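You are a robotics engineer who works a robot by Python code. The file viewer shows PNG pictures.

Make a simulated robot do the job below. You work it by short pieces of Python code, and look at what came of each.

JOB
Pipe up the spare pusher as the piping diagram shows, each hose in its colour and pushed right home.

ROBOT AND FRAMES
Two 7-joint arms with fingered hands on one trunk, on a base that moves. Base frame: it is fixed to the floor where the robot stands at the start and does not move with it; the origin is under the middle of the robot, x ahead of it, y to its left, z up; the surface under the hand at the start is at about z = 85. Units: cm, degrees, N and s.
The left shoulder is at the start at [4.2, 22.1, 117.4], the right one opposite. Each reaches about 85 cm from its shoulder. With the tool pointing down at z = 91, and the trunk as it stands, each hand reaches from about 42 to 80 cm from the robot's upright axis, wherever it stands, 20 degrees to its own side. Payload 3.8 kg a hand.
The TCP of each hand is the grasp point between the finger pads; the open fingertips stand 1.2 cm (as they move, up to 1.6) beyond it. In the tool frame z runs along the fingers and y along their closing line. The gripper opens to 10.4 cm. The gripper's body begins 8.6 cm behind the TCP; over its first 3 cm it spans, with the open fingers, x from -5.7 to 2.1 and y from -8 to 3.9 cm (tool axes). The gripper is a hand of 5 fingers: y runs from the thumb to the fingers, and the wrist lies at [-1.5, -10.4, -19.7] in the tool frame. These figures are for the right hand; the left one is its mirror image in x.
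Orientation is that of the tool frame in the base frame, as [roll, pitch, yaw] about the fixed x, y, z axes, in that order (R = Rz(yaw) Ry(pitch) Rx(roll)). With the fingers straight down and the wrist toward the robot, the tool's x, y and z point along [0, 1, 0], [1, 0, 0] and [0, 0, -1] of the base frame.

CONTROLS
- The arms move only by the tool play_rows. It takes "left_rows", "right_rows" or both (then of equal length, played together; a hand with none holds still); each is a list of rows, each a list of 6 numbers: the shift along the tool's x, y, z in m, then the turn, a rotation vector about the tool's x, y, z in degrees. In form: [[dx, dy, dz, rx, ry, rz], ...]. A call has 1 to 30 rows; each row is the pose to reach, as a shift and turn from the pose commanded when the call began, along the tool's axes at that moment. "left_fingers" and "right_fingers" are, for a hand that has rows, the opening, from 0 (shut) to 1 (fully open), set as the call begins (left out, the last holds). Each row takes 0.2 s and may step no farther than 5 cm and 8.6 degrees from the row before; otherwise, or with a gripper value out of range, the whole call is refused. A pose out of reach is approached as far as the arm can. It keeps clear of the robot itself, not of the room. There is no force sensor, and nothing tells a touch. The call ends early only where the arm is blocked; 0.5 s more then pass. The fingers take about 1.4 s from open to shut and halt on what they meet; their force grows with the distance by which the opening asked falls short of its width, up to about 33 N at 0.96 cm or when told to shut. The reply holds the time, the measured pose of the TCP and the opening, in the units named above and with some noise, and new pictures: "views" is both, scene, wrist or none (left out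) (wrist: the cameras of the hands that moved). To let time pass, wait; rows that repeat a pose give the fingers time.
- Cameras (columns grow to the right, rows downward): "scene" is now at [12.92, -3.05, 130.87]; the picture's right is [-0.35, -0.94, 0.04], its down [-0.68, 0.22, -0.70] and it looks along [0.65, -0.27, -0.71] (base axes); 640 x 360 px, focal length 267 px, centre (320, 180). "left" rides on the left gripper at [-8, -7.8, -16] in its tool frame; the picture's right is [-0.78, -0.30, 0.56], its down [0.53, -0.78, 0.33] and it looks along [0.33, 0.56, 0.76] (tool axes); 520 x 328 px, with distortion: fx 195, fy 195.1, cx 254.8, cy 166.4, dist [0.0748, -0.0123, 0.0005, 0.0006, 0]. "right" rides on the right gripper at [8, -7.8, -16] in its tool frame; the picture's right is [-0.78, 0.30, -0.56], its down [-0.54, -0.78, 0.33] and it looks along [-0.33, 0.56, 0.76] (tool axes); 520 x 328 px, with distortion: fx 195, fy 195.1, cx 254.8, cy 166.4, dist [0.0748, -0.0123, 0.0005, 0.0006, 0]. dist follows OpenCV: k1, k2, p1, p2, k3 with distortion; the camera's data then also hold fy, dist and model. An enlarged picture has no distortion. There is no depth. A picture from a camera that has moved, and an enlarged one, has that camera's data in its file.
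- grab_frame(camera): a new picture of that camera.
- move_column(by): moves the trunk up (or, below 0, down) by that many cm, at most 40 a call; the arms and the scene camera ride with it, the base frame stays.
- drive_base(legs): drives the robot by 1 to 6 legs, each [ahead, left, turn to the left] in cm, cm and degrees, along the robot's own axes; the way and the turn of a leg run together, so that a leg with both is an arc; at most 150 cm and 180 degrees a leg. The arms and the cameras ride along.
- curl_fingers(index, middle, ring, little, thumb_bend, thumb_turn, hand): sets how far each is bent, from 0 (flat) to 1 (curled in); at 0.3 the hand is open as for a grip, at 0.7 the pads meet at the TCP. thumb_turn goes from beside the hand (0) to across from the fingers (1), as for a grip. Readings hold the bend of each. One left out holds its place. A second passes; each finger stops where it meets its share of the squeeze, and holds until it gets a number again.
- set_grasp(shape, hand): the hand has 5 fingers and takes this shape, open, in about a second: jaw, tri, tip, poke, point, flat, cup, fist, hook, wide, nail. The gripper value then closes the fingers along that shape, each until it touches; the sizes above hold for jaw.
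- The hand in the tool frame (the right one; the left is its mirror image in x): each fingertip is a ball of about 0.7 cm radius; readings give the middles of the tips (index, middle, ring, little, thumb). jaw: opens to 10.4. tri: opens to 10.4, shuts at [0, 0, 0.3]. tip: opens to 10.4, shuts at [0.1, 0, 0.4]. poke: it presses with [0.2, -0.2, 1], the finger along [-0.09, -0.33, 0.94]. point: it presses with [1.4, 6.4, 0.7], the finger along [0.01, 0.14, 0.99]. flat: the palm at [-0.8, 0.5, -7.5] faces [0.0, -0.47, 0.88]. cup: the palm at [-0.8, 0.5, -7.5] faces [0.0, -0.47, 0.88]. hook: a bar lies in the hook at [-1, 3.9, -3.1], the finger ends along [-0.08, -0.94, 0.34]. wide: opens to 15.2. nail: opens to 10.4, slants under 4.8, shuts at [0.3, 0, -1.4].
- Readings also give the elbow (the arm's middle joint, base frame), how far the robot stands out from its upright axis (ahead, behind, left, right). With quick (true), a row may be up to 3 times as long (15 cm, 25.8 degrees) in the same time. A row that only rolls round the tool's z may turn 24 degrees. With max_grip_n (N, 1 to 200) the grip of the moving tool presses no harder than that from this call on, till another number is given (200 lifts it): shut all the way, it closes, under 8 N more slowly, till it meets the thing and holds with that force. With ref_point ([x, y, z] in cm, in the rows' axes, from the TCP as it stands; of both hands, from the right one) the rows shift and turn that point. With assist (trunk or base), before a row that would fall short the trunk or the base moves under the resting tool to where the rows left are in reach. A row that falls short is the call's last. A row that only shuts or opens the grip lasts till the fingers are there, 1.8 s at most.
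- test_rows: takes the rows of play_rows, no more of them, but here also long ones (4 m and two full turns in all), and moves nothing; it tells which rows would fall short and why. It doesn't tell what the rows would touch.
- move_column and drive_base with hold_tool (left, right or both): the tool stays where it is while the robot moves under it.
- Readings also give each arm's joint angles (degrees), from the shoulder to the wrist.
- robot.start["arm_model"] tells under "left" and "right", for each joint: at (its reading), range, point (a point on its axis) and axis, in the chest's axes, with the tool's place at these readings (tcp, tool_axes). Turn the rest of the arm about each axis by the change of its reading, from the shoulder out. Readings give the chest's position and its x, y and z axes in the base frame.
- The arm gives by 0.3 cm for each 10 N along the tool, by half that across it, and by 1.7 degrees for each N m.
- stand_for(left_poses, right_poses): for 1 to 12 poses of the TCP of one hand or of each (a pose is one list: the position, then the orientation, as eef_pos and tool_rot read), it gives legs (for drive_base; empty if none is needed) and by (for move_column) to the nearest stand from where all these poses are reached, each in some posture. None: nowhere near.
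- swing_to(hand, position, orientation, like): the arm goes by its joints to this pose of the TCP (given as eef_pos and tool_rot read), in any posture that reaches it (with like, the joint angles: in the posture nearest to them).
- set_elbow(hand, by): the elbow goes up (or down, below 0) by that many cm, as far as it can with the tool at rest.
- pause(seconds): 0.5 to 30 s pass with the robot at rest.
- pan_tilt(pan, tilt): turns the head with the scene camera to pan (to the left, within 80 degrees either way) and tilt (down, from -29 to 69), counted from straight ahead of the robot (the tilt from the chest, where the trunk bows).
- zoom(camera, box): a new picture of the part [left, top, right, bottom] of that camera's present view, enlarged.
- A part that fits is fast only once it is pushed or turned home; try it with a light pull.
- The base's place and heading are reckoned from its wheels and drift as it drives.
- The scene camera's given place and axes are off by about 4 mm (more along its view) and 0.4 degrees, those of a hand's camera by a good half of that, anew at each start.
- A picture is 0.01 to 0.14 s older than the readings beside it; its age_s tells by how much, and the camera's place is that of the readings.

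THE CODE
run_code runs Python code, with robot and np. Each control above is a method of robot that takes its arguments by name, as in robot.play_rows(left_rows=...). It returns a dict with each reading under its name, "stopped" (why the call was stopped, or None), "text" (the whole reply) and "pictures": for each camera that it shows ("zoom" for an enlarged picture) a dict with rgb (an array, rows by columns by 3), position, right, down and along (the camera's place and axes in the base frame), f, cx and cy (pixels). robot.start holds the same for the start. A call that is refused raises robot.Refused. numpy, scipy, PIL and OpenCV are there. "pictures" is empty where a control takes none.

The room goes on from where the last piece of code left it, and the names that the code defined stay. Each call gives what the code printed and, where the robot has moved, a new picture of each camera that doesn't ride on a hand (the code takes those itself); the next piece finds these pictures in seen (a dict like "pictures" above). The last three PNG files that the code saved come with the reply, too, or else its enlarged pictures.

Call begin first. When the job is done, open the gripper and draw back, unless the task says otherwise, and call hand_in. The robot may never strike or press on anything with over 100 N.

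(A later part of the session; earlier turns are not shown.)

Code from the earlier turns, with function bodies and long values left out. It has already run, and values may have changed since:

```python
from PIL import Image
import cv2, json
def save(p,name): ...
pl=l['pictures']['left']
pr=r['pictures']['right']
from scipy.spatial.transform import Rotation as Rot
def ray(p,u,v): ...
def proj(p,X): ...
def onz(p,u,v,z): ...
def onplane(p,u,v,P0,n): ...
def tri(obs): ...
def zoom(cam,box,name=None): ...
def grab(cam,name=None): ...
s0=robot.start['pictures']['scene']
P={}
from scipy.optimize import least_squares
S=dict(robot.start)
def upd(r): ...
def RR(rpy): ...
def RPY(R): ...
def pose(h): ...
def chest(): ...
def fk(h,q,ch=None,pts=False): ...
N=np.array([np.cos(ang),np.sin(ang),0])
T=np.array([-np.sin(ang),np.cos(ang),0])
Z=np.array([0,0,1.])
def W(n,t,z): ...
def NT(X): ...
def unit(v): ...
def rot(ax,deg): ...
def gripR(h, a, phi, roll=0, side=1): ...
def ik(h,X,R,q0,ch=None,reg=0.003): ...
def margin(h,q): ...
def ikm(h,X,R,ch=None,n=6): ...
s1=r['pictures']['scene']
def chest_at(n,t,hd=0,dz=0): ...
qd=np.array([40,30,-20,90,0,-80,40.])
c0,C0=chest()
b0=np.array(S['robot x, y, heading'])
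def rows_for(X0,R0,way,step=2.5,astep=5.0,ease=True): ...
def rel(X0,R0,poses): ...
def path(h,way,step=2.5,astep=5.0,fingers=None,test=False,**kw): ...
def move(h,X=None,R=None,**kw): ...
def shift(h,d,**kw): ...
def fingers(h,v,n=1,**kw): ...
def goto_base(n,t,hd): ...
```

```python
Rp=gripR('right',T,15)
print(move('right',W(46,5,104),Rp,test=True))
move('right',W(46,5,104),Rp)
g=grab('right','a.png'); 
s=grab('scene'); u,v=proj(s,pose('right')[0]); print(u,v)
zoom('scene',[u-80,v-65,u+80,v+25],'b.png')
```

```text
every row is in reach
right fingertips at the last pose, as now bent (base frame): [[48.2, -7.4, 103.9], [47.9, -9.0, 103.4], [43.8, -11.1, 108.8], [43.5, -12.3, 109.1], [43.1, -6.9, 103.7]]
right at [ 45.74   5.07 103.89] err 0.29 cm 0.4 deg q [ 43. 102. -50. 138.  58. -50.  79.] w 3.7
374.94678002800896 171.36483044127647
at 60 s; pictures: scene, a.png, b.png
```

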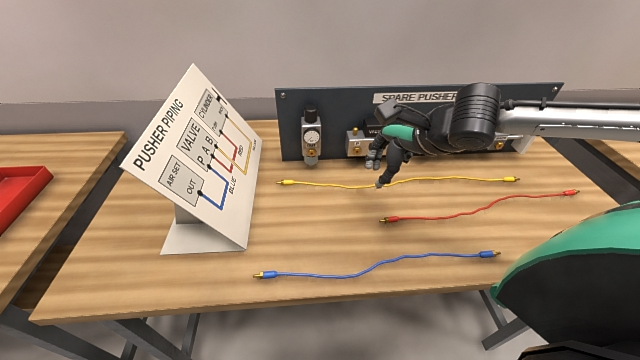

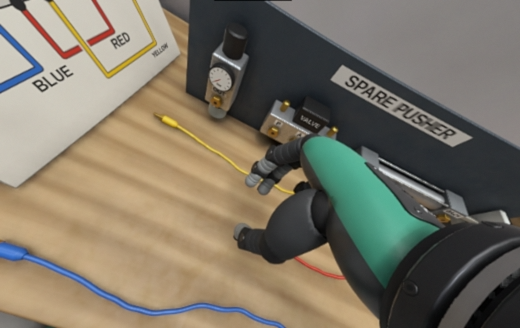

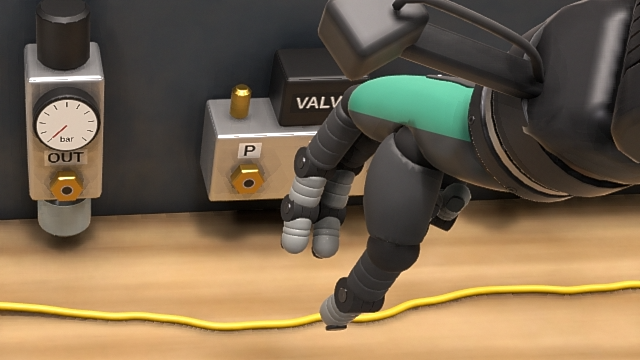

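```python
PP={k:v[0].copy() for k,v in P.items()}
def campic(h):
    X,R=pose(h); sx=1 if h=='right' else -1
    p=dict(pr if h=='right' else pl); X0=np.array(robot.start[h+'_eef_pos']); R0=RR(robot.start[h+'_tool_rot'])
    M=R@R0.T
    return dict(position=X+M@(p['position']-X0),right=M@p['right'],down=M@p['down'],along=M@p['along'],f=p['f'],fy=p['fy'],cx=p['cx'],cy=p['cy'],dist=p['dist'])
def zoom_at(cam,X,half_cm=3.0,name=None,g=None,minhalf=0):
    if g is None: g=grab(cam)
    u,v=proj(g,X); d=(np.array(X)-g['position'])@g['along']
    H,Wd=g['rgb'].shape[:2]
    hw=max(half_cm*g['f']/d,minhalf); hh=hw*H/Wd
    if not(0<u<Wd and 0<v<H): return None
    u=np.clip(u,hw,Wd-hw); v=np.clip(v,hh,H-hh)
    return zoom(cam,[u-hw,v-hh,u+hw,v+hh],name)
def find_hole(z,X,rad_cm=0.9):
    u,v=proj(z,X); sc=z['f']/((np.array(X)-z['position'])@z['along'])
    im=cv2.GaussianBlur(z['rgb'],(0,0),1.0).astype(float)
    hsv=cv2.cvtColor(im.astype(np.uint8),cv2.COLOR_RGB2HSV)
    brass=((hsv[...,1]>165)&(hsv[...,0]>10)&(hsv[...,0]<30)&(hsv[...,2]>60)).astype(np.uint8)
    n,lab,st,ce=cv2.connectedComponentsWithStats(1-brass,connectivity=4)
    best=None
    for i in range(1,n):
        a=st[i,4]/sc**2
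        if 0.08<a<0.9 and np.hypot(ce[i][0]-u,ce[i][1]-v)<rad_cm*sc:
            if best is None or st[i,4]>st[best,4]: best=i
    return None if best is None else ce[best]+0.5
def mosaic(items,name,cols=3,size=None):
    ims=[]
    for it in items:
        im=(it['rgb'] if isinstance(it,dict) else it)
        ims.append(im)
    h=max(i.shape[0] for i in ims); w=max(i.shape[1] for i in ims)
    ims=[np.pad(i,((0,h-i.shape[0]),(0,w-i.shape[1]),(0,0))) for i in ims]
    while len(ims)%cols: ims.append(np.zeros_like(ims[0]))
    M=np.vstack([np.hstack(ims[i:i+cols]) for i in range(0,len(ims),cols)])
    if size: M=cv2.resize(M,None,fx=size,fy=size,interpolation=cv2.INTER_AREA)
    Image.fromarray(M).save(name)
def mark(z,uvs,col=(0,255,0)):
    im=(z['rgb'] if isinstance(z,dict) else z).copy()
    for uv in uvs:
        if uv is not None: cv2.drawMarker(im,(int(round(uv[0]-.5)),int(round(uv[1]-.5))),col,cv2.MARKER_CROSS,12,1)
    return im
OBS={'right':[],'left':[]}
def survey(h,names):
    g=grab(h); out=[]
    for k in names:
        z=zoom_at(h,PP[k],3.5,g=g,minhalf=25)
        if z is None: continue
        c=find_hole(z,PP[k])
        if c is not None: OBS[h].append(dict(k=k,z=z,uv=c,pose=pose(h)))
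        out.append(mark(mark(z,[proj(z,PP[k])],(255,0,0)),[c]))
    return g,out
g,o=survey('right',['OUT','P'])
move('right',W(48,-5,100),gripR('right',unit(N+T),25))
g2,o2=survey('right',['OUT','P','A','B'])
move('right',W(52,-8,98),gripR('right',N,35,10))
g3,o3=survey('right',['OUT','P','A','B','PUSH'])
mosaic(o+o2+o3,'a.png',4,0.6); mosaic([g2,g3],'b.png',2)
```

```text
right at [48.23 -5.28 99.85] err 0.39 cm 0.2 deg q [ 43. 107. -63. 138.  34. -61. 132.] w 3.7
right at [51.95 -7.86 98.27] err 0.31 cm 0.2 deg q [ 45.  88. -61. 126.  38. -90. 169.] w 3.7
at 70 s; pictures: scene, a.png, b.png
```

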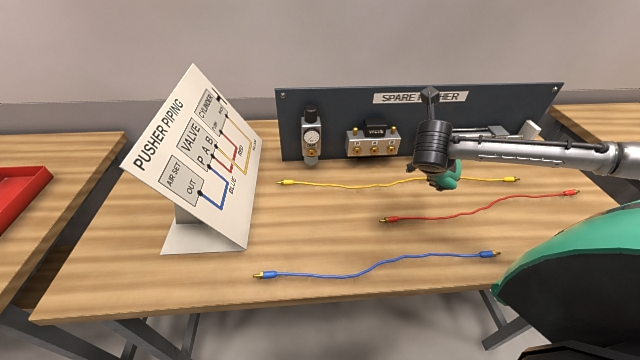

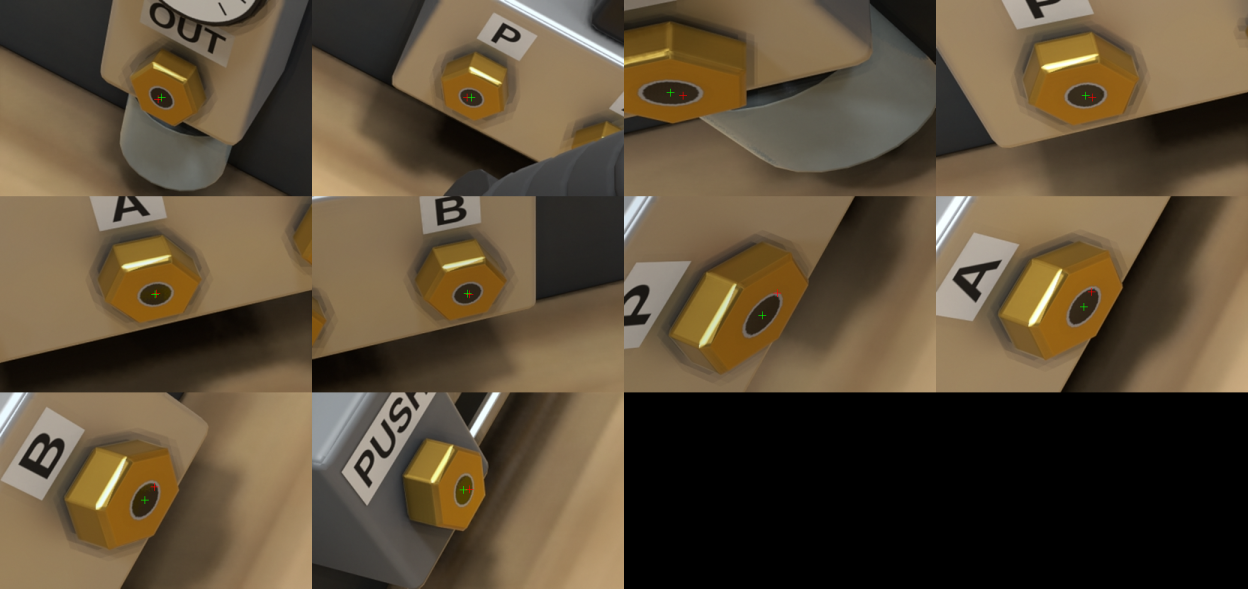

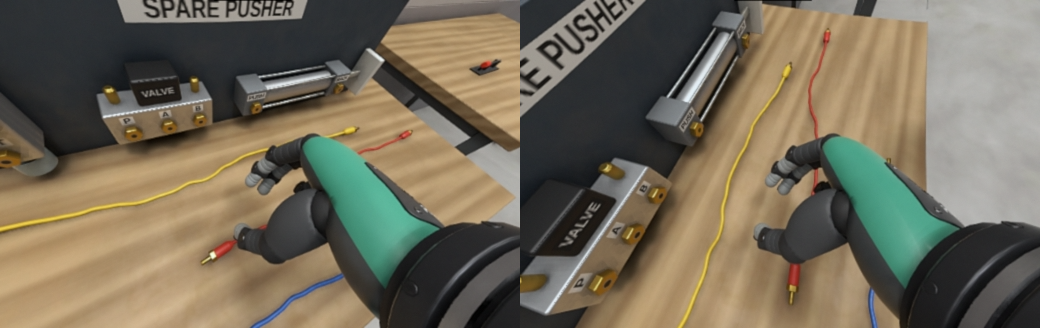

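```python
print(S['right_elbow'])
upd(robot.set_elbow(hand='right',by=-12)); print(S['right_elbow'],S['right_joint angles'])
outs=[]
move('right',W(50,-18,100),gripR('right',unit(N+0.3*T),35,20))
g,o=survey('right',['P','A','B','PUSH','BACK']); outs+=o
move('right',W(54,-8,98),gripR('right',unit(N+2*T),20,0))
g,o=survey('right',['OUT','P','A','B','PUSH']); outs+=o
move('right',W(53,10,98),gripR('right',unit(N+1*T),20,10))
g,o=survey('right',['OUT','P','A','B','PUSH']); outs+=o
move('right',W(56,17,97),gripR('right',T,15,0))
g,o=survey('right',['OUT']); outs+=o
mosaic(outs,'a.png',5,0.45)
CAL={'right':np.zeros(6),'left':np.zeros(6)}
def corr(z,h,ps,c=None):
    c=CAL[h] if c is None else c
    X,R=ps; M=R@Rot.from_rotvec(np.radians(c[3:])).as_matrix()@R.T
    o=dict(z); o['position']=z['position']+R@c[:3]
    for k in('right','down','along'): o[k]=M@z[k]
    return o
def ba(h,obs,fixcal=False):
    ks=sorted({o['k'] for o in obs})
    def f(x):
        c=CAL[h] if fixcal else x[:6]; Xs=x[6:].reshape(-1,3); r=[]
        for o in obs:
            z=corr(o['z'],h,o['pose'],c); oo,d=ray(z,*o['uv']); v=Xs[ks.index(o['k'])]-oo
            r.append((v-d*(v@d))/0.06)
        r.append(x[:3]/0.2); r.append(x[3:6]/0.25)
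        r.append(((Xs-np.array([PP[k] for k in ks]))/3).ravel())
        return np.concatenate(r)
    s=least_squares(f,np.r_[CAL[h],np.concatenate([PP[k] for k in ks])],loss='soft_l1',f_scale=2)
    res=np.linalg.norm(s.fun[:3*len(obs)].reshape(-1,3),axis=1)*0.06
    print('cal',s.x[:6],'res',res)
    return s.x[:6],dict(zip(ks,s.x[6:].reshape(-1,3)))
c,Xs=ba('right',OBS['right'])
for k,v in Xs.items(): print(k,NT(v))
save(g,'b.png')
```

```text
[12.86, -30.75, 123.8]
[9.73, -27.64, 111.53] [-7.3, 61.8, 1.4, 125.9, 19.9, -101.5, 147.7]
right at [ 49.94 -18.12 100.01] err 0.13 cm 0.4 deg q [-37.  46.  48. 124.  40. -78. 108.] w 3.7
right at [54.06 -7.8  97.83] err 0.27 cm 0.2 deg q [-39.  69.  33. 119.  42. -58.  78.] w 3.7
right at [52.76 10.1  98.35] err 0.44 cm 0.4 deg q [-49. 125.  32. 120.  60. -62. 144.] w 3.7
right at [56.15 16.87 96.77] err 0.30 cm 0.3 deg q [-53. 133.  30. 109.  50. -35. 112.] w 3.7
cal [-0.02  0.14  0.25 -0.26  0.11  0.09] res [0.06 0.05 0.05 0.07 0.05 0.06 0.03 0.04 0.05 0.06 0.03 0.05 0.05 0.   0.12 0.02 0.02 0.05 0.03 0.52 0.03 0.03 0.02 0.03]
A [67.03 -1.53 92.46]
B [66.98 -6.49 92.5 ]
BACK [ 67.29 -39.98  91.75]
OUT [67.45 16.54 92.22]
P [67.11  3.46 92.39]
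PUSH [ 66.99 -17.45  92.41]
at 90 s; pictures: scene, a.png, b.png
```

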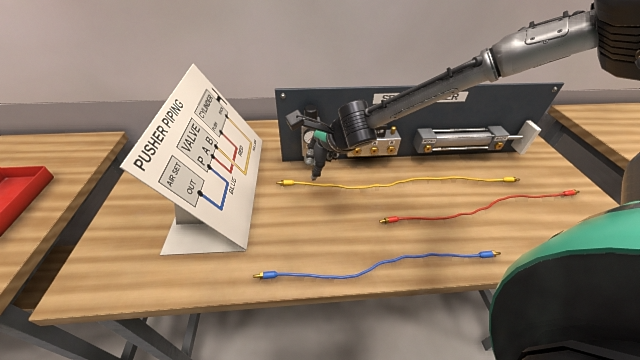

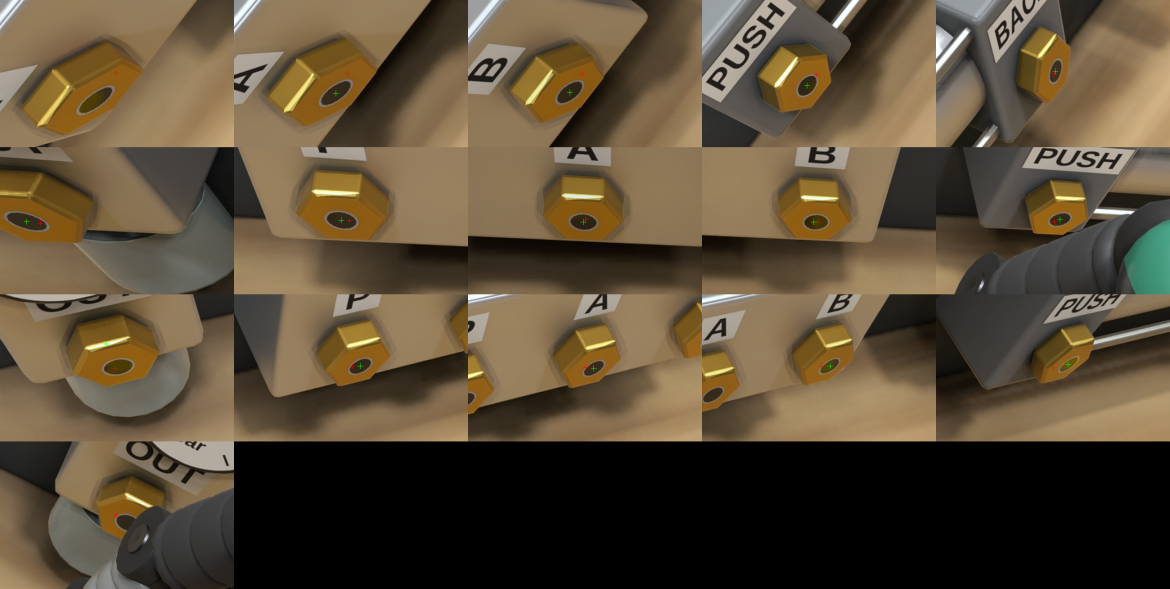

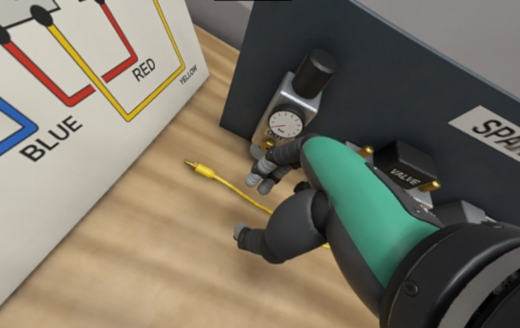

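```python
del OBS['right'][19]
c,Xs=ba('right',OBS['right'])
CAL['right']=c
for k,v in Xs.items():
    print(k,NT(v))
    if k!='BACK': PP[k]=v
print(S['right_elbow'])
upd(robot.set_elbow(hand='right',by=-20)); print(S['right_elbow'],S['right_joint angles'])
def hz(h,X,half=4.5,name=None):
    z=zoom_at(h,X,half,minhalf=25); 
    if z is None: return None
    z=corr(z,h,pose(h)); z['pose']=pose(h)
    if name: save(z,name)
    return z
yl=W(62.3,24,85.8)
za=hz('right',yl)
move('right',W(56,22,94),gripR('right',unit(T+0.5*N),5,0))
zb=hz('right',yl)
mosaic([za,zb],'a.png',2)
```

```text
cal [ 0.03  0.12  0.07 -0.11  0.12 -0.03] res [0.03 0.07 0.06 0.05 0.03 0.04 0.03 0.04 0.04 0.05 0.04 0.04 0.05 0.   0.03 0.   0.02 0.05 0.02 0.03 0.02 0.02 0.01]
A [67.03 -1.46 92.59]
B [67.   -6.42 92.61]
BACK [ 67.39 -40.    91.84]
OUT [67.19 16.6  92.46]
P [67.1   3.54 92.52]
PUSH [ 67.06 -17.42  92.49]
[27.8, -20.63, 135.2]
[26.48, -23.63, 130.47] [-66.7, 123.6, 47.5, 109.1, 49.2, -43.2, 100.2]
right at [56.   20.75 94.91] err 1.54 cm 6.7 deg q [-66. 147.  44. 101.  60. -60. 123.] w 3.7
at 96 s; pictures: scene, a.png
```

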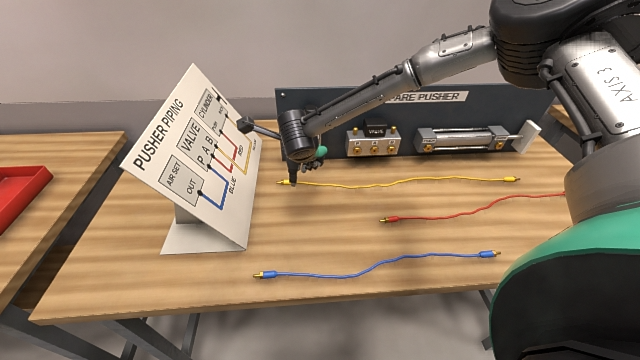

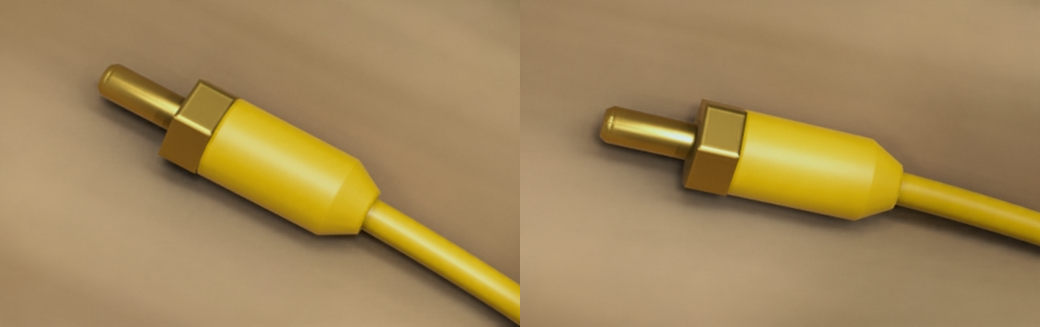

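```python
print('tip',tri([(za,103,78),(zb,602,124)][:1]+[(zb,602-520,124)]))
print('rear',tri([(za,370,216),(zb,899-520,189)]))
path('right',[(W(52,10,100),gripR('right',T,10)),(W(46,-8,110),gripR('right',T,10))])
Xs_,Rs_=W(50,-4,108),gripR('right',T,15)
q,e=ik('right',Xs_,Rs_,np.array([30,25,-20,100,15,-80,40.])); print(q,e)
r=upd(robot.swing_to(hand='right',position=[float(v) for v in Xs_],orientation=[float(v) for v in RPY(Rs_)],like=[float(v) for v in q]))
print(S['right_joint angles'],S['right_elbow'],NT(pose('right')[0]))
```

```text
tip (array([67.62,  9.14, 86.39]), array([0., 0.]))
rear (array([66.01,  4.37, 86.42]), array([0.01, 0.01]))
right at [ 45.85  -7.87 109.99] err 0.20 cm 0.3 deg q [-26.  54.  53. 132.  64. -87.  33.] w 3.7
[  10.25   29.24   32.41  125.25   40.13 -104.28   18.69] 0.0021486948021539358
[-15.2, 57.0, 37.2, 125.4, 60.9, -81.5, 37.6] [6.96, -27.59, 111.11] [ 50.08  -3.96 107.99]
at 103 s; pictures: scene
```

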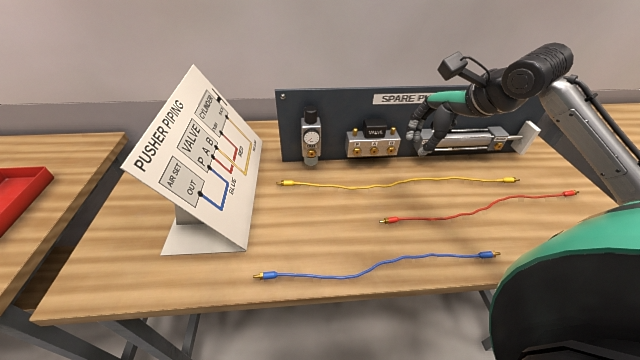

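```python
upd(robot.set_elbow(hand='right',by=-12)); print(S['right_elbow'],S['right_joint angles'])
zc=hz('right',W(62.6,24,86.3))
zr_a=hz('right',W(47.2,-2,86.3))
move('right',W(54,10,100),gripR('right',T,15)); print(S['right_elbow'])
zd=hz('right',W(62.6,24,86.3))
mosaic([zc,zd],'a.png',2)
```

```text
[16.52, -13.74, 100.4] [15.5, 22.3, 33.9, 125.4, 33.6, -109.2, 12.4]
right at [54.07  9.98 99.96] err 0.08 cm 0.3 deg q [ 14.  16.   8. 119.  17. -92.  25.] w 3.7
[16.76, -9.84, 99.4]
at 110 s; pictures: scene, a.png
```

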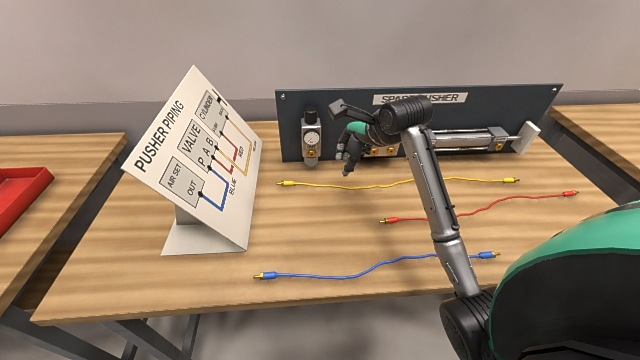

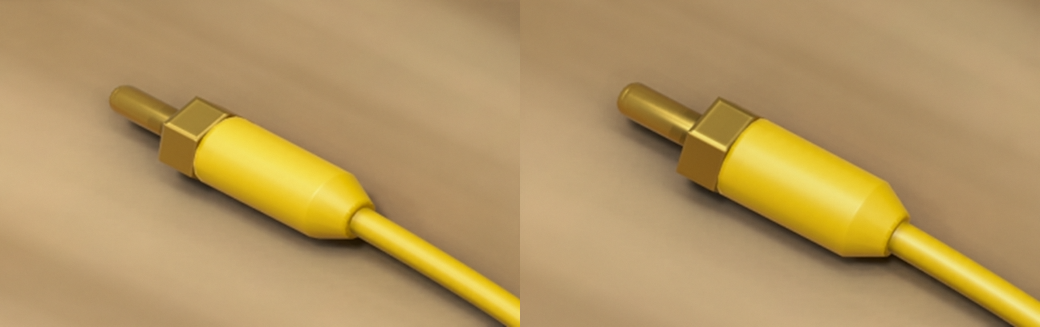

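```python
tp=tri([(za,104,78),(zb,604-520,124),(zc,119,96),(zd,627-520,95)]); rr=tri([(za,370,216),(zb,899-520,189),(zc,360,222),(zd,899-520,239)])
print(NT(tp[0]),tp[1]); print(NT(rr[0]),rr[1]); print(np.linalg.norm(tp[0]-rr[0]))
zo=hz('right',PP['OUT']+2*Z,12,'a.png')
s=grab('scene'); u,v=proj(s,pose('right')[0]); zs=zoom('scene',[u-70,v-75,u+70,v+15],'b.png')
```

```text
[62.84 26.96 86.16] [0.08 0.06 0.08 0.07]
[62.58 21.89 86.11] [0.08 0.05 0.07 0.08]
5.071092869700245
at 113 s; pictures: a.png, b.png
```

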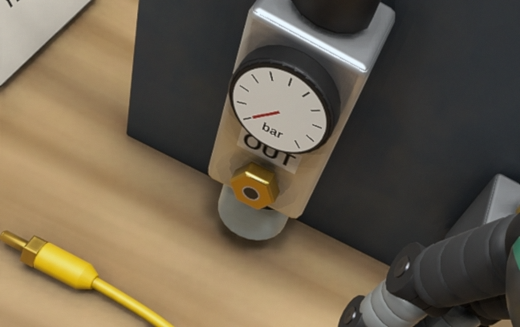

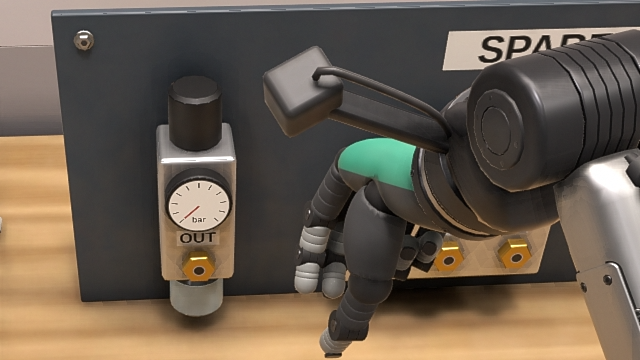

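```python
g=grab('right')
import itertools
def cambox(g,hw=1.7,back=3.2,front=0.0):
    return np.array([g['position']+a*hw*g['right']+b*hw*g['down']+c*g['along'] for a,b,c in itertools.product((-1,1),(-1,1),(-back,front))])
im=mark(zs,[proj(zs,x) for x in cambox(g)]); im=mark(im,[proj(zs,g['position'])],(255,0,0))
X,R=pose('right'); im=mark(im,[proj(zs,X+R@np.array(f)) for f in S['right_fingertips']],(0,255,255))
Image.fromarray(cv2.resize(im,None,fx=1.6,fy=1.6,interpolation=cv2.INTER_CUBIC)).save('a.png')
print('panel tl',NT(tri([(s0,173,54),(s1,223,84),(s,275,89)])[0]),'tr',NT(tri([(s0,525,57),(s1,535,88),(s,564,83)])[0]))
print('panel bl by hand cam',NT(onz(zo,128,135,85.35)),NT(onz(zo,385,263,85.35)))
Bt=np.array([R.T@(x-X) for x in cambox(g)])
for phi in (10,15,20):
    for roll in (0,15,25):
        Rr=gripR('right',N,phi,roll); B=np.array([NT(PP['B']-1.95*N+Rr@b) for b in Bt])
        print(phi,roll,'max n',B[:,0].max().round(1),'z there',B[B[:,0].argmax(),2].round(1),'min z',B[:,2].min().round(1))
```

```text
panel tl [ 73.04  25.12 108.67] tr [ 72.65 -53.34 108.76]
panel bl by hand cam [72.95 25.31 85.35] [72.86  7.91 85.35]
10 0 max n 73.1 z there 112.5 min z 108.5
10 15 max n 73.1 z there 114.1 min z 110.4
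10 25 max n 73.1 z there 114.3 min z 111.1
15 0 max n 71.3 z there 113.1 min z 108.9
15 15 max n 71.3 z there 114.7 min z 110.9
15 25 max n 71.3 z there 114.9 min z 111.5
20 0 max n 69.5 z there 113.6 min z 109.2
20 15 max n 69.5 z there 115.1 min z 111.2
20 25 max n 69.5 z there 115.3 min z 111.8
at 115 s; pictures: a.png
```

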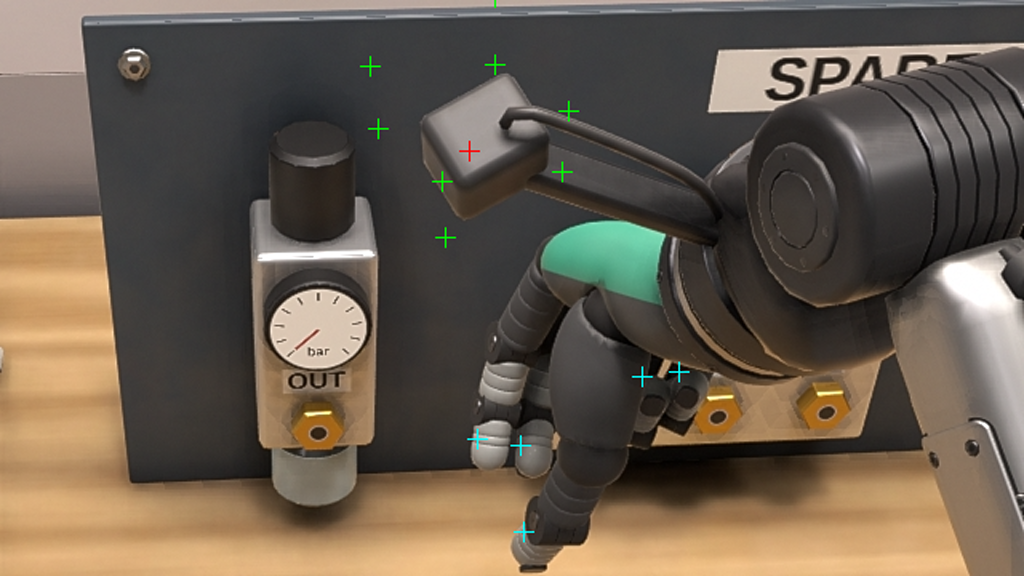

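```python
ZA=86.14
def pickpose(h,tip,rear,phi=10,roll=7,s=3.4,dz=0.42):
    a=tip-rear; a[2]=0; a=unit(a); c=tip-a*s; c[2]=ZA+dz
    R=gripR(h,a,phi,0)
    R1=rot(a,roll)@R
    if R1[2,1]<0: R1=rot(a,-roll)@R   # fingers' side is raised
    return c,R1,a
def settle(h,X,R,n=2,tol=0.06):
    for i in range(n):
        X0,R0=pose(h)
        if np.linalg.norm(X-X0)<tol: break
        r=upd(robot.play_rows(**{h+'_rows':rel(X0,R0,[(X,R)]*2)}))
    print('settled',NT(pose(h)[0]),NT(pose(h)[0]-X),np.degrees(Rot.from_matrix(pose(h)[1]@R.T).magnitude()).round(2))
Xg,Rg,ag=pickpose('right',tp[0],rr[0]); print(NT(Xg),NT(Rg[:,1]),NT(Rg[:,2]))
path('right',[(W(57,22,96),Rg),(Xg+4*Z-1.5*N,Rg)],step=2,fingers=0.29)
settle('right',Xg+3*Z,Rg)
z1=hz('right',Xg+1.5*Z,7)
X,R=pose('right'); tips=[X+R@np.array(f) for f in S['right_fingertips']]
s=grab('scene'); zs=zoom_at('scene',Xg+3*Z-2*T,11,g=s)
mosaic([mark(z1,[proj(z1,t) for t in tips]+[proj(z1,tp[0]),proj(z1,rr[0])]),zs],'a.png',2); grab('right','b.png')
```

```text
[62.66 23.56 86.56] [ 0.99 -0.05  0.12] [ 0.13  0.17 -0.98]
right at [60.81 23.51 90.58] err 0.36 cm 0.5 deg q [ 26.  12. -18.  90.  -3. -70.  44.] w 3.13
settled [62.73 23.61 89.53] [ 0.07  0.05 -0.03] 0.45
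at 123 s; pictures: scene, a.png, b.png
```

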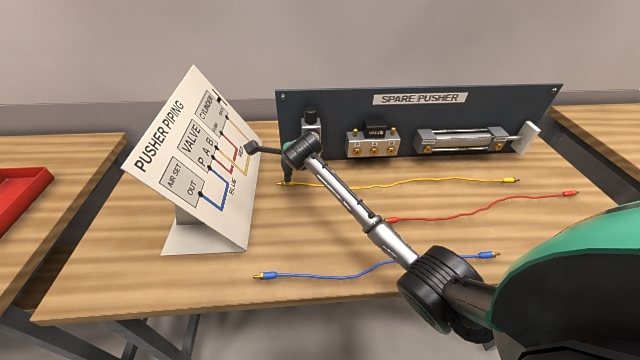

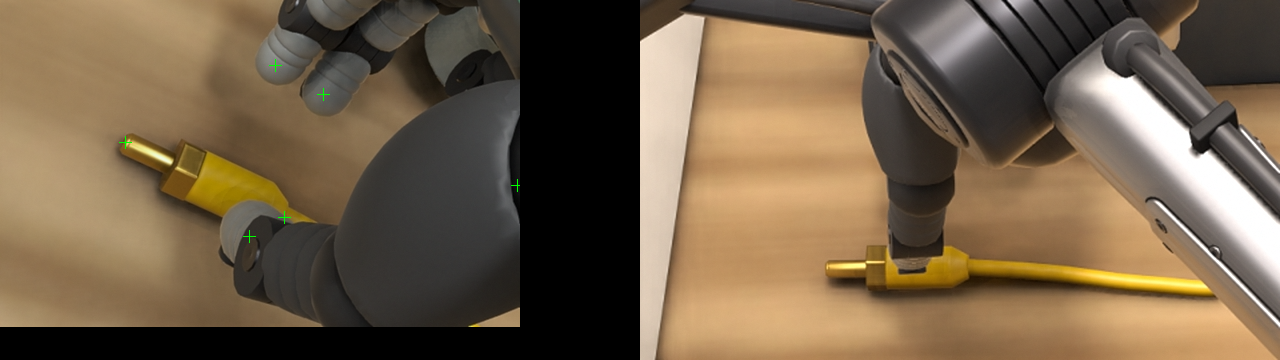

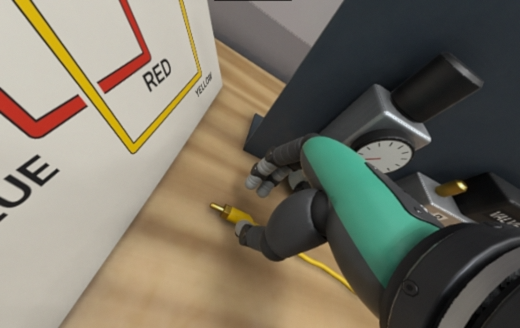

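```python
move('right',Xg+0.5*Z,Rg,step=0.8)
settle('right',Xg,Rg,n=1)
print(S['right_elbow'],S['right_fingertips'])
z1=hz('right',Xg,6)
s=grab('scene'); zs=zoom_at('scene',Xg,6,g=s)
mosaic([z1,zs],'a.png',2)
```

```text
right at [62.6 23.6 86.9] err 0.18 cm 0.3 deg q [ 28.  12. -20.  81.  -4. -62.  46.] w 3.13
settled [62.71 23.61 86.71] [0.05 0.05 0.15] 0.46
[22.35, -5.72, 100.82] [[0.8, 2.16, 0.44], [-0.82, 2.16, 0.34], [-2.48, -0.7, -5.54], [-3.6, -0.8, -6.19], [-0.05, -2.29, 0.27]]
at 128 s; pictures: scene, a.png
```

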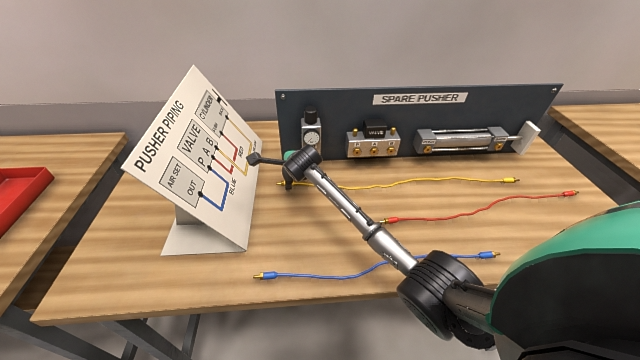

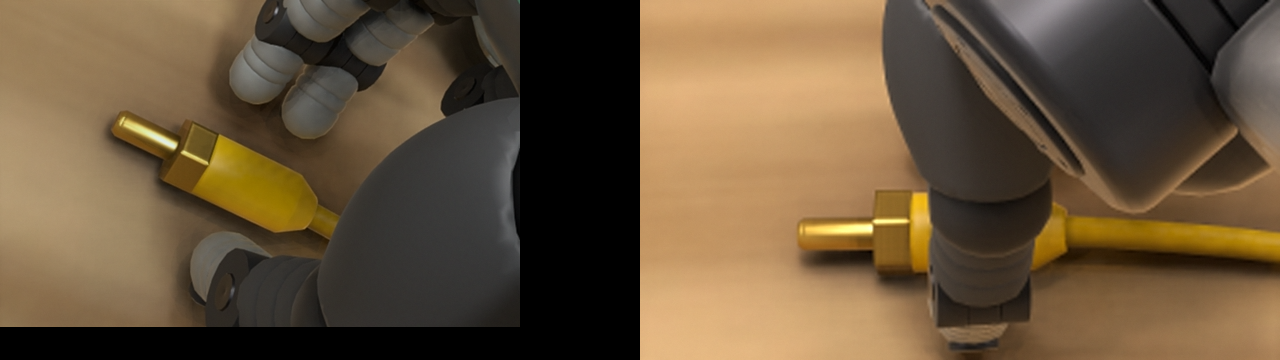

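```python
fingers('right',0,max_grip_n=7)
print(NT(pose('right')[0]))
z1=hz('right',Xg,6)
fingers('right',0,n=3,max_grip_n=200)
print(NT(pose('right')[0]))
z2=hz('right',Xg,6)
mosaic([z1,z2],'a.png',2)
```

```text
w 1.02 [[0.86, 0.98, 0.38], [-0.8, 1.13, 0.45], [-2.48, -0.7, -5.54], [-3.6, -0.8, -6.19], [-0.08, -1.68, 0.3]]
[62.74 23.58 86.76]
w 0.03 [[0.87, 0.43, 0.34], [-0.92, 0.19, 0.18], [-2.52, -0.66, -5.83], [-3.53, -0.84, -6.44], [0.07, 0.15, 0.09]]
[62.64 23.66 86.64]
at 134 s; pictures: scene, a.png
```

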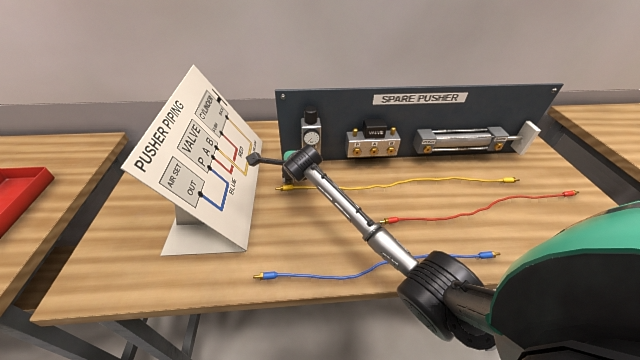

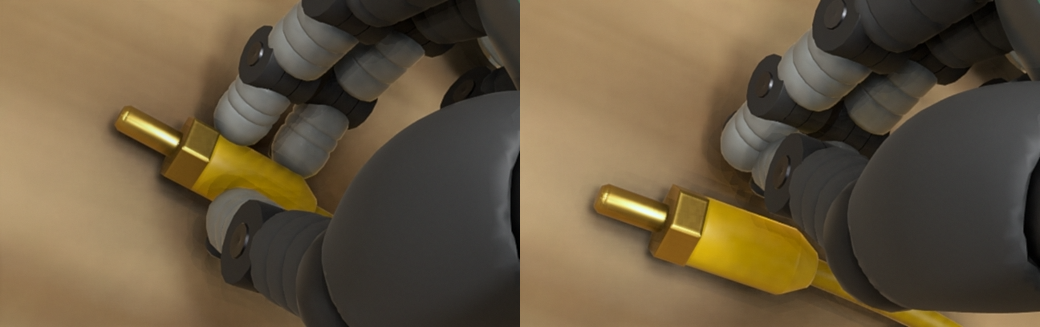

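```python
shift('right',4*Z,step=1.5)
fingers('right',0.29)
R0v=gripR('right',T,0)
path('right',[(W(52,19,91),R0v)],step=2)
settle('right',W(52,19,87.2),R0v,n=1)
print(S['right_fingertips'])
for i in range(9):
    upd(robot.play_rows(right_rows=[[0,0,0.0015,0,0,0]]*2))
    X,R=pose('right'); tips=[(X+R@np.array(f))[2].round(2) for f in S['right_fingertips']]
    print(i,NT(X),S['right_tool_rot'],tips[0],tips[1],tips[4],S['right_bend'])
z1=hz('right',pose('right')[0],6,'a.png')
shift('right',3*Z)
```

```text
right at [62.48 23.59 90.69] err 0.18 cm 0.0 deg q [ 29.  13. -20.  86.  -2. -68.  46.] w 0.03
w 2.92 [[0.85, 2.19, 0.41], [-0.82, 2.21, 0.42], [-2.42, -0.73, -5.46], [-3.67, -0.79, -6.26], [0.03, -2.28, 0.27]]
right at [52.12 19.1  90.77] err 0.28 cm 0.2 deg q [ 18.  18. -21. 108.  -2. -88.  42.] w 2.92
settled [52.11 19.08 87.29] [0.11 0.08 0.09] 0.28
[[0.85, 2.19, 0.41], [-0.82, 2.21, 0.42], [-2.42, -0.73, -5.46], [-3.67, -0.79, -6.26], [0.03, -2.28, 0.27]]
0 [51.9  19.02 87.15] [-179.8, 0.2, 74.4] 86.73 86.73 86.89 [0.58, 0.59, 0.95, 0.96, 0.59, 1.0]
1 [52.03 19.04 86.99] [-179.8, 0.2, 74.4] 86.57 86.57 86.73 [0.58, 0.59, 0.95, 0.96, 0.59, 1.0]
2 [52.13 18.95 86.95] [-179.8, 0.2, 74.4] 86.53 86.53 86.69 [0.58, 0.59, 0.95, 0.96, 0.59, 1.0]
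3 [52.06 18.84 86.75] [-179.8, 0.2, 74.4] 86.33 86.33 86.49 [0.58, 0.59, 0.95, 0.96, 0.59, 1.0]
4 [52.09 18.83 86.63] [-179.8, 0.2, 74.4] 86.21 86.21 86.37 [0.58, 0.59, 0.95, 0.96, 0.59, 1.0]
5 [52.01 18.86 86.32] [-179.8, 0.2, 74.4] 85.9 85.9 86.06 [0.58, 0.59, 0.95, 0.96, 0.59, 1.0]
6 [52.15 18.89 86.33] [-179.8, 0.2, 74.4] 85.91 85.91 86.07 [0.58, 0.59, 0.95, 0.96, 0.59, 1.0]
7 [52.11 18.89 86.21] [-179.9, 0.2, 74.4] 85.79 85.79 85.94 [0.58, 0.59, 0.95, 0.96, 0.59, 1.0]
8 [52.11 18.9  86.2 ] [180.0, 0.1, 74.4] 85.79 85.78 85.93 [0.58, 0.59, 0.95, 0.96, 0.58, 1.0]
right at [52.07 18.97 89.13] err 0.11 cm 0.1 deg q [ 16.  19. -21. 107.  -2. -85.  43.] w 3.04
at 150 s; pictures: scene, a.png
```

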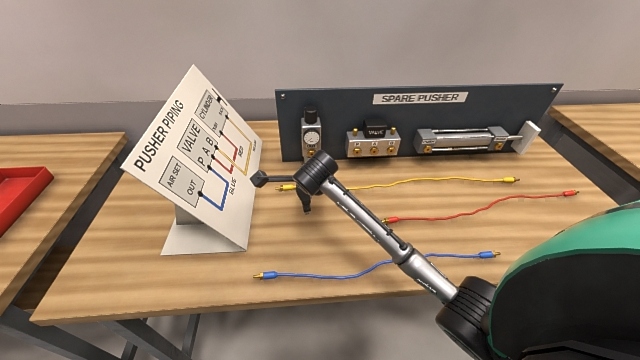

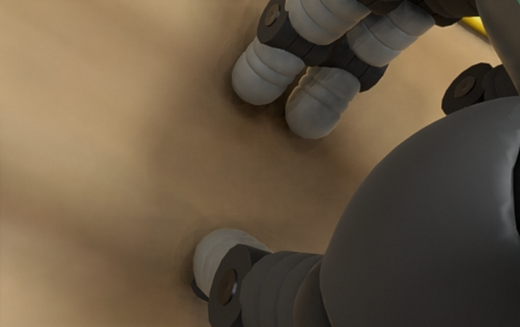

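```python
def uncorr(z,h,c):
    X,R=z['pose']; M=(R@Rot.from_rotvec(np.radians(c[3:])).as_matrix()@R.T).T
    o=dict(z); o['position']=z['position']-R@c[:3]
    for k in('right','down','along'): o[k]=M@z[k]
    return o
cold=CAL['right'].copy()
PP['yLt']=tp[0];PP['yLr']=rr[0]
for z,a,b in ((za,(104,78),(370,216)),(zb,(84,124),(379,189)),(zc,(119,96),(360,222)),(zd,(107,95),(379,239))):
    zu=uncorr(z,'right',cold)
    OBS['right']+= [dict(k='yLt',z=zu,uv=a,pose=z['pose']),dict(k='yLr',z=zu,uv=b,pose=z['pose'])]
ZA=85.9
def ba(h,obs,fixcal=False,zfix=()):
    ks=sorted({o['k'] for o in obs})
    def f(x):
        c=CAL[h] if fixcal else x[:6]; Xs=x[6:].reshape(-1,3); r=[]
        for o in obs:
            z=corr(o['z'],h,o['pose'],c); oo,d=ray(z,*o['uv']); v=Xs[ks.index(o['k'])]-oo
            r.append((v-d*(v@d))/0.06)
        r.append(x[:3]/0.2); r.append(x[3:6]/0.25)
        r.append(((Xs-np.array([PP[k] for k in ks]))/3).ravel())
        r.append(np.array([(Xs[ks.index(k)][2]-ZA)/0.08 for k in zfix]))
        return np.concatenate(r)
    s=least_squares(f,np.r_[CAL[h],np.concatenate([PP[k] for k in ks])],loss='soft_l1',f_scale=2)
    res=np.linalg.norm(s.fun[:3*len(obs)].reshape(-1,3),axis=1)*0.06
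    print('cal',s.x[:6],'res',res)
    return s.x[:6],dict(zip(ks,s.x[6:].reshape(-1,3)))
c,Xs=ba('right',OBS['right'],zfix=('yLt','yLr')); CAL['right']=c
for k,v in Xs.items():
    print(k,NT(v))
    if k!='BACK': PP[k]=v
move('right',W(58,22,92),gripR('right',T,10))
za=hz('right',W(60.5,24.3,ZA),4.5,'a.png')
```

```text
cal [ 0.08  0.17  0.13  0.01 -0.03 -0.06] res [0.03 0.06 0.06 0.04 0.04 0.05 0.05 0.04 0.04 0.05 0.05 0.05 0.06 0.   0.03 0.01 0.03 0.04 0.03 0.03 0.04 0.04 0.01 0.08 0.09 0.06 0.05 0.04 0.03 0.05 0.06]
A [67.03 -1.42 92.51]
B [67.02 -6.38 92.53]
BACK [ 67.44 -39.91  91.79]
OUT [67.17 16.62 92.35]
P [67.12  3.57 92.41]
PUSH [ 67.1  -17.38  92.42]
yLr [62.6  21.9  85.93]
yLt [62.88 26.99 85.93]
right at [57.89 22.04 92.01] err 0.12 cm 0.3 deg q [ 26.  15. -16.  96.   6. -79.  40.] w 3.02
at 154 s; pictures: scene, a.png
```

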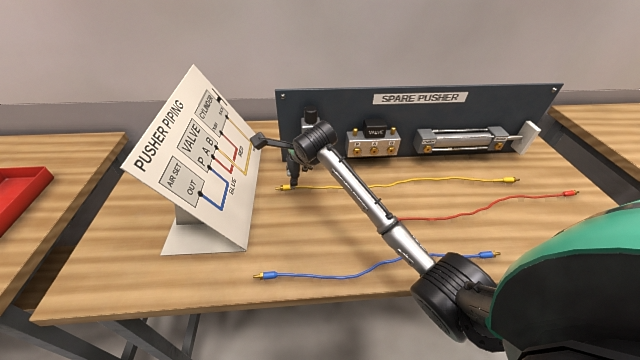

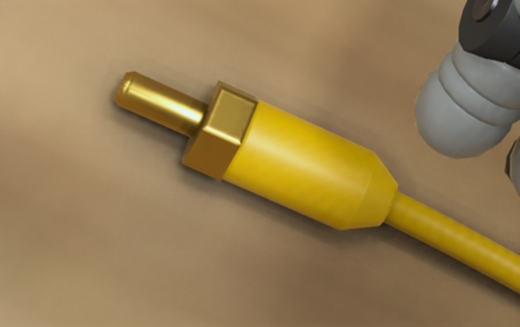

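```python
tip=onz(za,121,88,ZA); rear=onz(za,391,207,ZA); print(NT(tip),NT(rear),np.linalg.norm(tip-rear))
def tipz(h):
    X,R=pose(h); F=np.array(S[h+'_fingertips']); return np.array([(X+R@F[i])[2] for i in (0,1,4)])
def pickpose(h,tip,rear,phi=8,roll=4,s=3.35,low=85.76):
    a=tip-rear; a[2]=0; a=unit(a); c=tip-a*s
    R=gripR(h,a,phi,0)
    R1=rot(a,roll)@R
    if R1[2,1]<0: R1=rot(a,-roll)@R
    sx=1 if h=='right' else -1
    hs=[(R1@np.array(f))[2] for f in ([.87*sx,1.4,.4],[-.85*sx,1.4,.42],[0,-1.5,.26])]
    c[2]=low-min(hs); print('tip heights',c[2]+np.array(hs))
    return c,R1,a
Xg,Rg,ag=pickpose('right',tip,rear)
move('right',Xg+2.5*Z,Rg,step=1.5)
move('right',Xg+0.4*Z,Rg,step=0.8)
settle('right',Xg,Rg,n=1); print(tipz('right'))
ims=[]
for F in (6,10,14):
    fingers('right',0,max_grip_n=F,n=2); print(F,NT(pose('right')[0]),tipz('right'),S['right_bend'])
    ims.append(hz('right',Xg,5))
mosaic(ims,'a.png',3,0.8)
```

```text
[60.74 27.08 85.9 ] [61.03 21.97 85.9 ] 5.109454040509531
tip heights [86.02 85.76 85.83]
right at [61.15 23.76 88.66] err 0.23 cm 0.2 deg q [ 28.  14. -20.  86.   3. -68.  39.] w 3.02
right at [60.9  23.66 86.55] err 0.09 cm 0.2 deg q [ 27.  14. -20.  84.   2. -65.  39.] w 3.02
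settled [60.77 23.68 86.33] [-0.16 -0.05  0.13] 0.16
[86.2  86.01 85.9 ]
w 1.08 [[0.89, 1.05, 0.42], [-0.83, 1.14, 0.36], [-2.48, -0.71, -6.2], [-3.53, -0.79, -6.77], [-0.06, -1.5, 0.32]]
6 [60.91 23.7  86.33] [86.11 85.94 85.9 ] [0.67, 0.67, 1.0, 1.0, 0.64, 1.0]
w 1.07 [[0.89, 1.05, 0.42], [-0.72, 1.14, 0.45], [-2.53, -0.39, -6.59], [-3.64, -0.56, -7.1], [-0.06, -1.5, 0.32]]
10 [60.89 23.67 86.32] [86.11 85.85 85.89] [0.68, 0.67, 1.0, 1.0, 0.64, 1.0]
w 0.95 [[0.8, 0.96, 0.47], [-0.72, 1.14, 0.45], [-2.53, -0.39, -6.59], [-3.64, -0.56, -7.1], [-0.05, -1.43, 0.32]]
14 [60.89 23.66 86.33] [86.05 85.86 85.91] [0.67, 0.67, 1.0, 1.0, 0.65, 1.0]
at 163 s; pictures: scene, a.png
```

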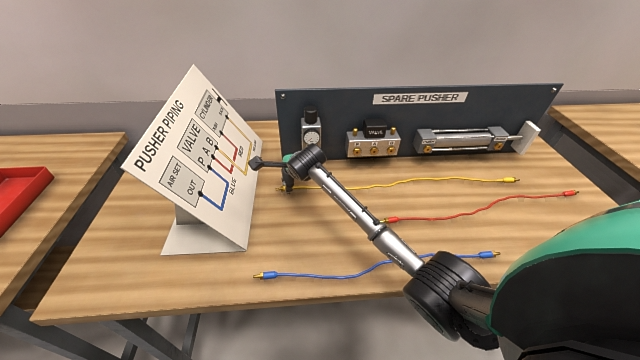

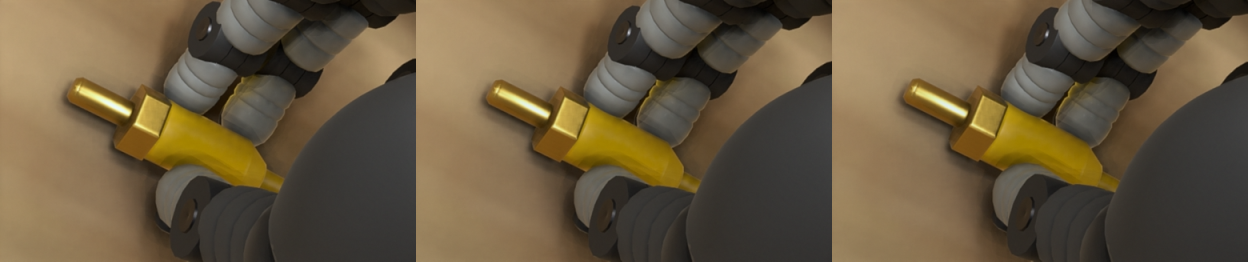

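```python
shift('right',3*Z-1.5*N,step=0.8)
X,R=pose('right')
z1=hz('right',X+R@np.array([1,0,0.3]),5)
s=grab('scene'); zs=zoom_at('scene',X+R@np.array([0.5,0,0]),5,g=s)
print(S['right_fingertips'])
mosaic([z1,zs],'a.png',2)
```

```text
right at [59.32 23.7  89.21] err 0.14 cm 0.1 deg q [ 26.  14. -20.  90.   2. -70.  40.] w 0.91
[[0.8, 0.96, 0.47], [-0.72, 1.14, 0.45], [-2.53, -0.39, -6.59], [-3.64, -0.56, -7.1], [-0.05, -1.43, 0.32]]
at 168 s; pictures: scene, a.png
```

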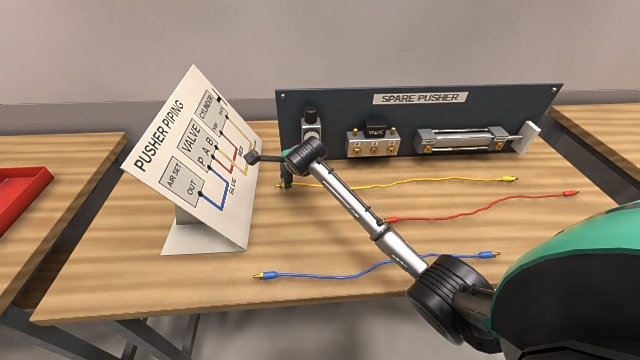

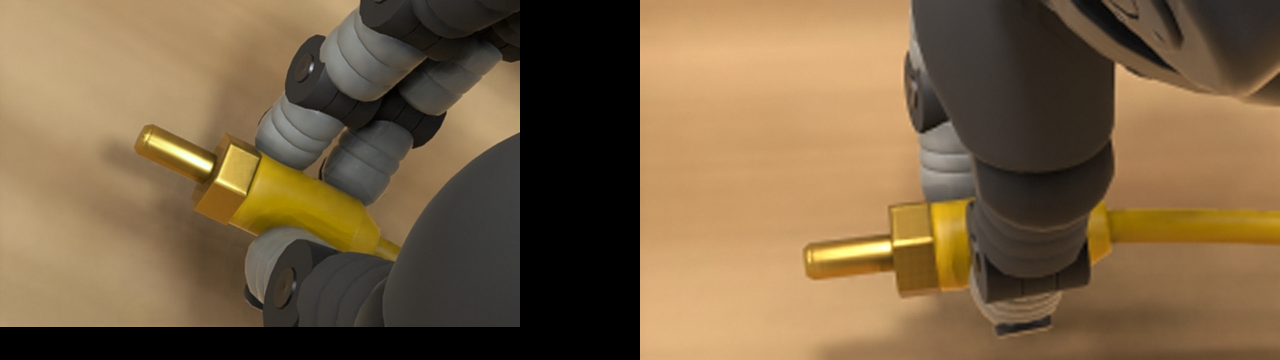

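```python
def azim(deg): return rot(Z,deg)@N
path('right',[(W(57,18,96),gripR('right',azim(65),8,0)),(W(57,9,98),gripR('right',azim(35),8,8))],step=1.5,astep=4)
print(S['right_elbow'])
grab('right','a.png')
```

```text
right at [56.89  8.92 97.85] err 0.21 cm 0.3 deg q [  29.   13.   -6.  101.  -13. -113.   73.] w 0.87
[23.41, -7.15, 101.49]
at 174 s; pictures: scene, a.png
```

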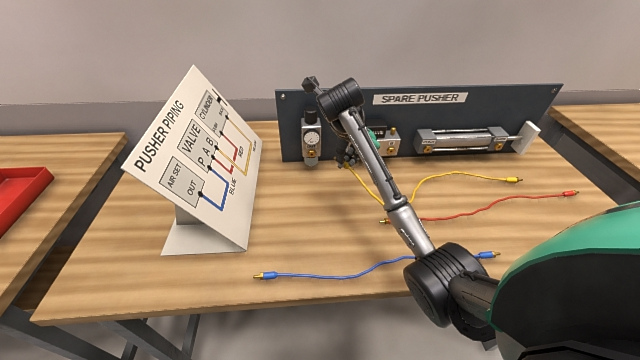

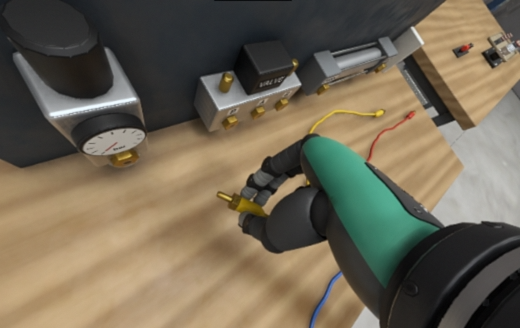

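```python
upd(robot.set_elbow(hand='right',by=7)); print(S['right_elbow'],S['right_joint angles'])
Ri=gripR('right',N,10,12)
path('right',[(W(58.5,2,96),gripR('right',azim(15),9,10)),(W(60.5,-6.3,93),Ri)],step=1.5,astep=4)
print(S['right_elbow'])
X,R=pose('right')
z1=hz('right',PP['B']-3*N,6)
s=grab('scene'); zs=zoom_at('scene',PP['B']-3*N,8,g=s)
mosaic([z1,zs],'a.png',2); grab('right','b.png')
```

```text
[24.33, -18.0, 108.25] [38.9, 39.4, -30.8, 101.0, 20.5, -110.9, 99.6]
right at [60.71 -6.2  93.23] err 0.33 cm 0.2 deg q [  32.   44.  -17.   86.   20. -107.  115.] w 0.87
[21.64, -20.5, 108.03]
at 182 s; pictures: scene, a.png, b.png
```

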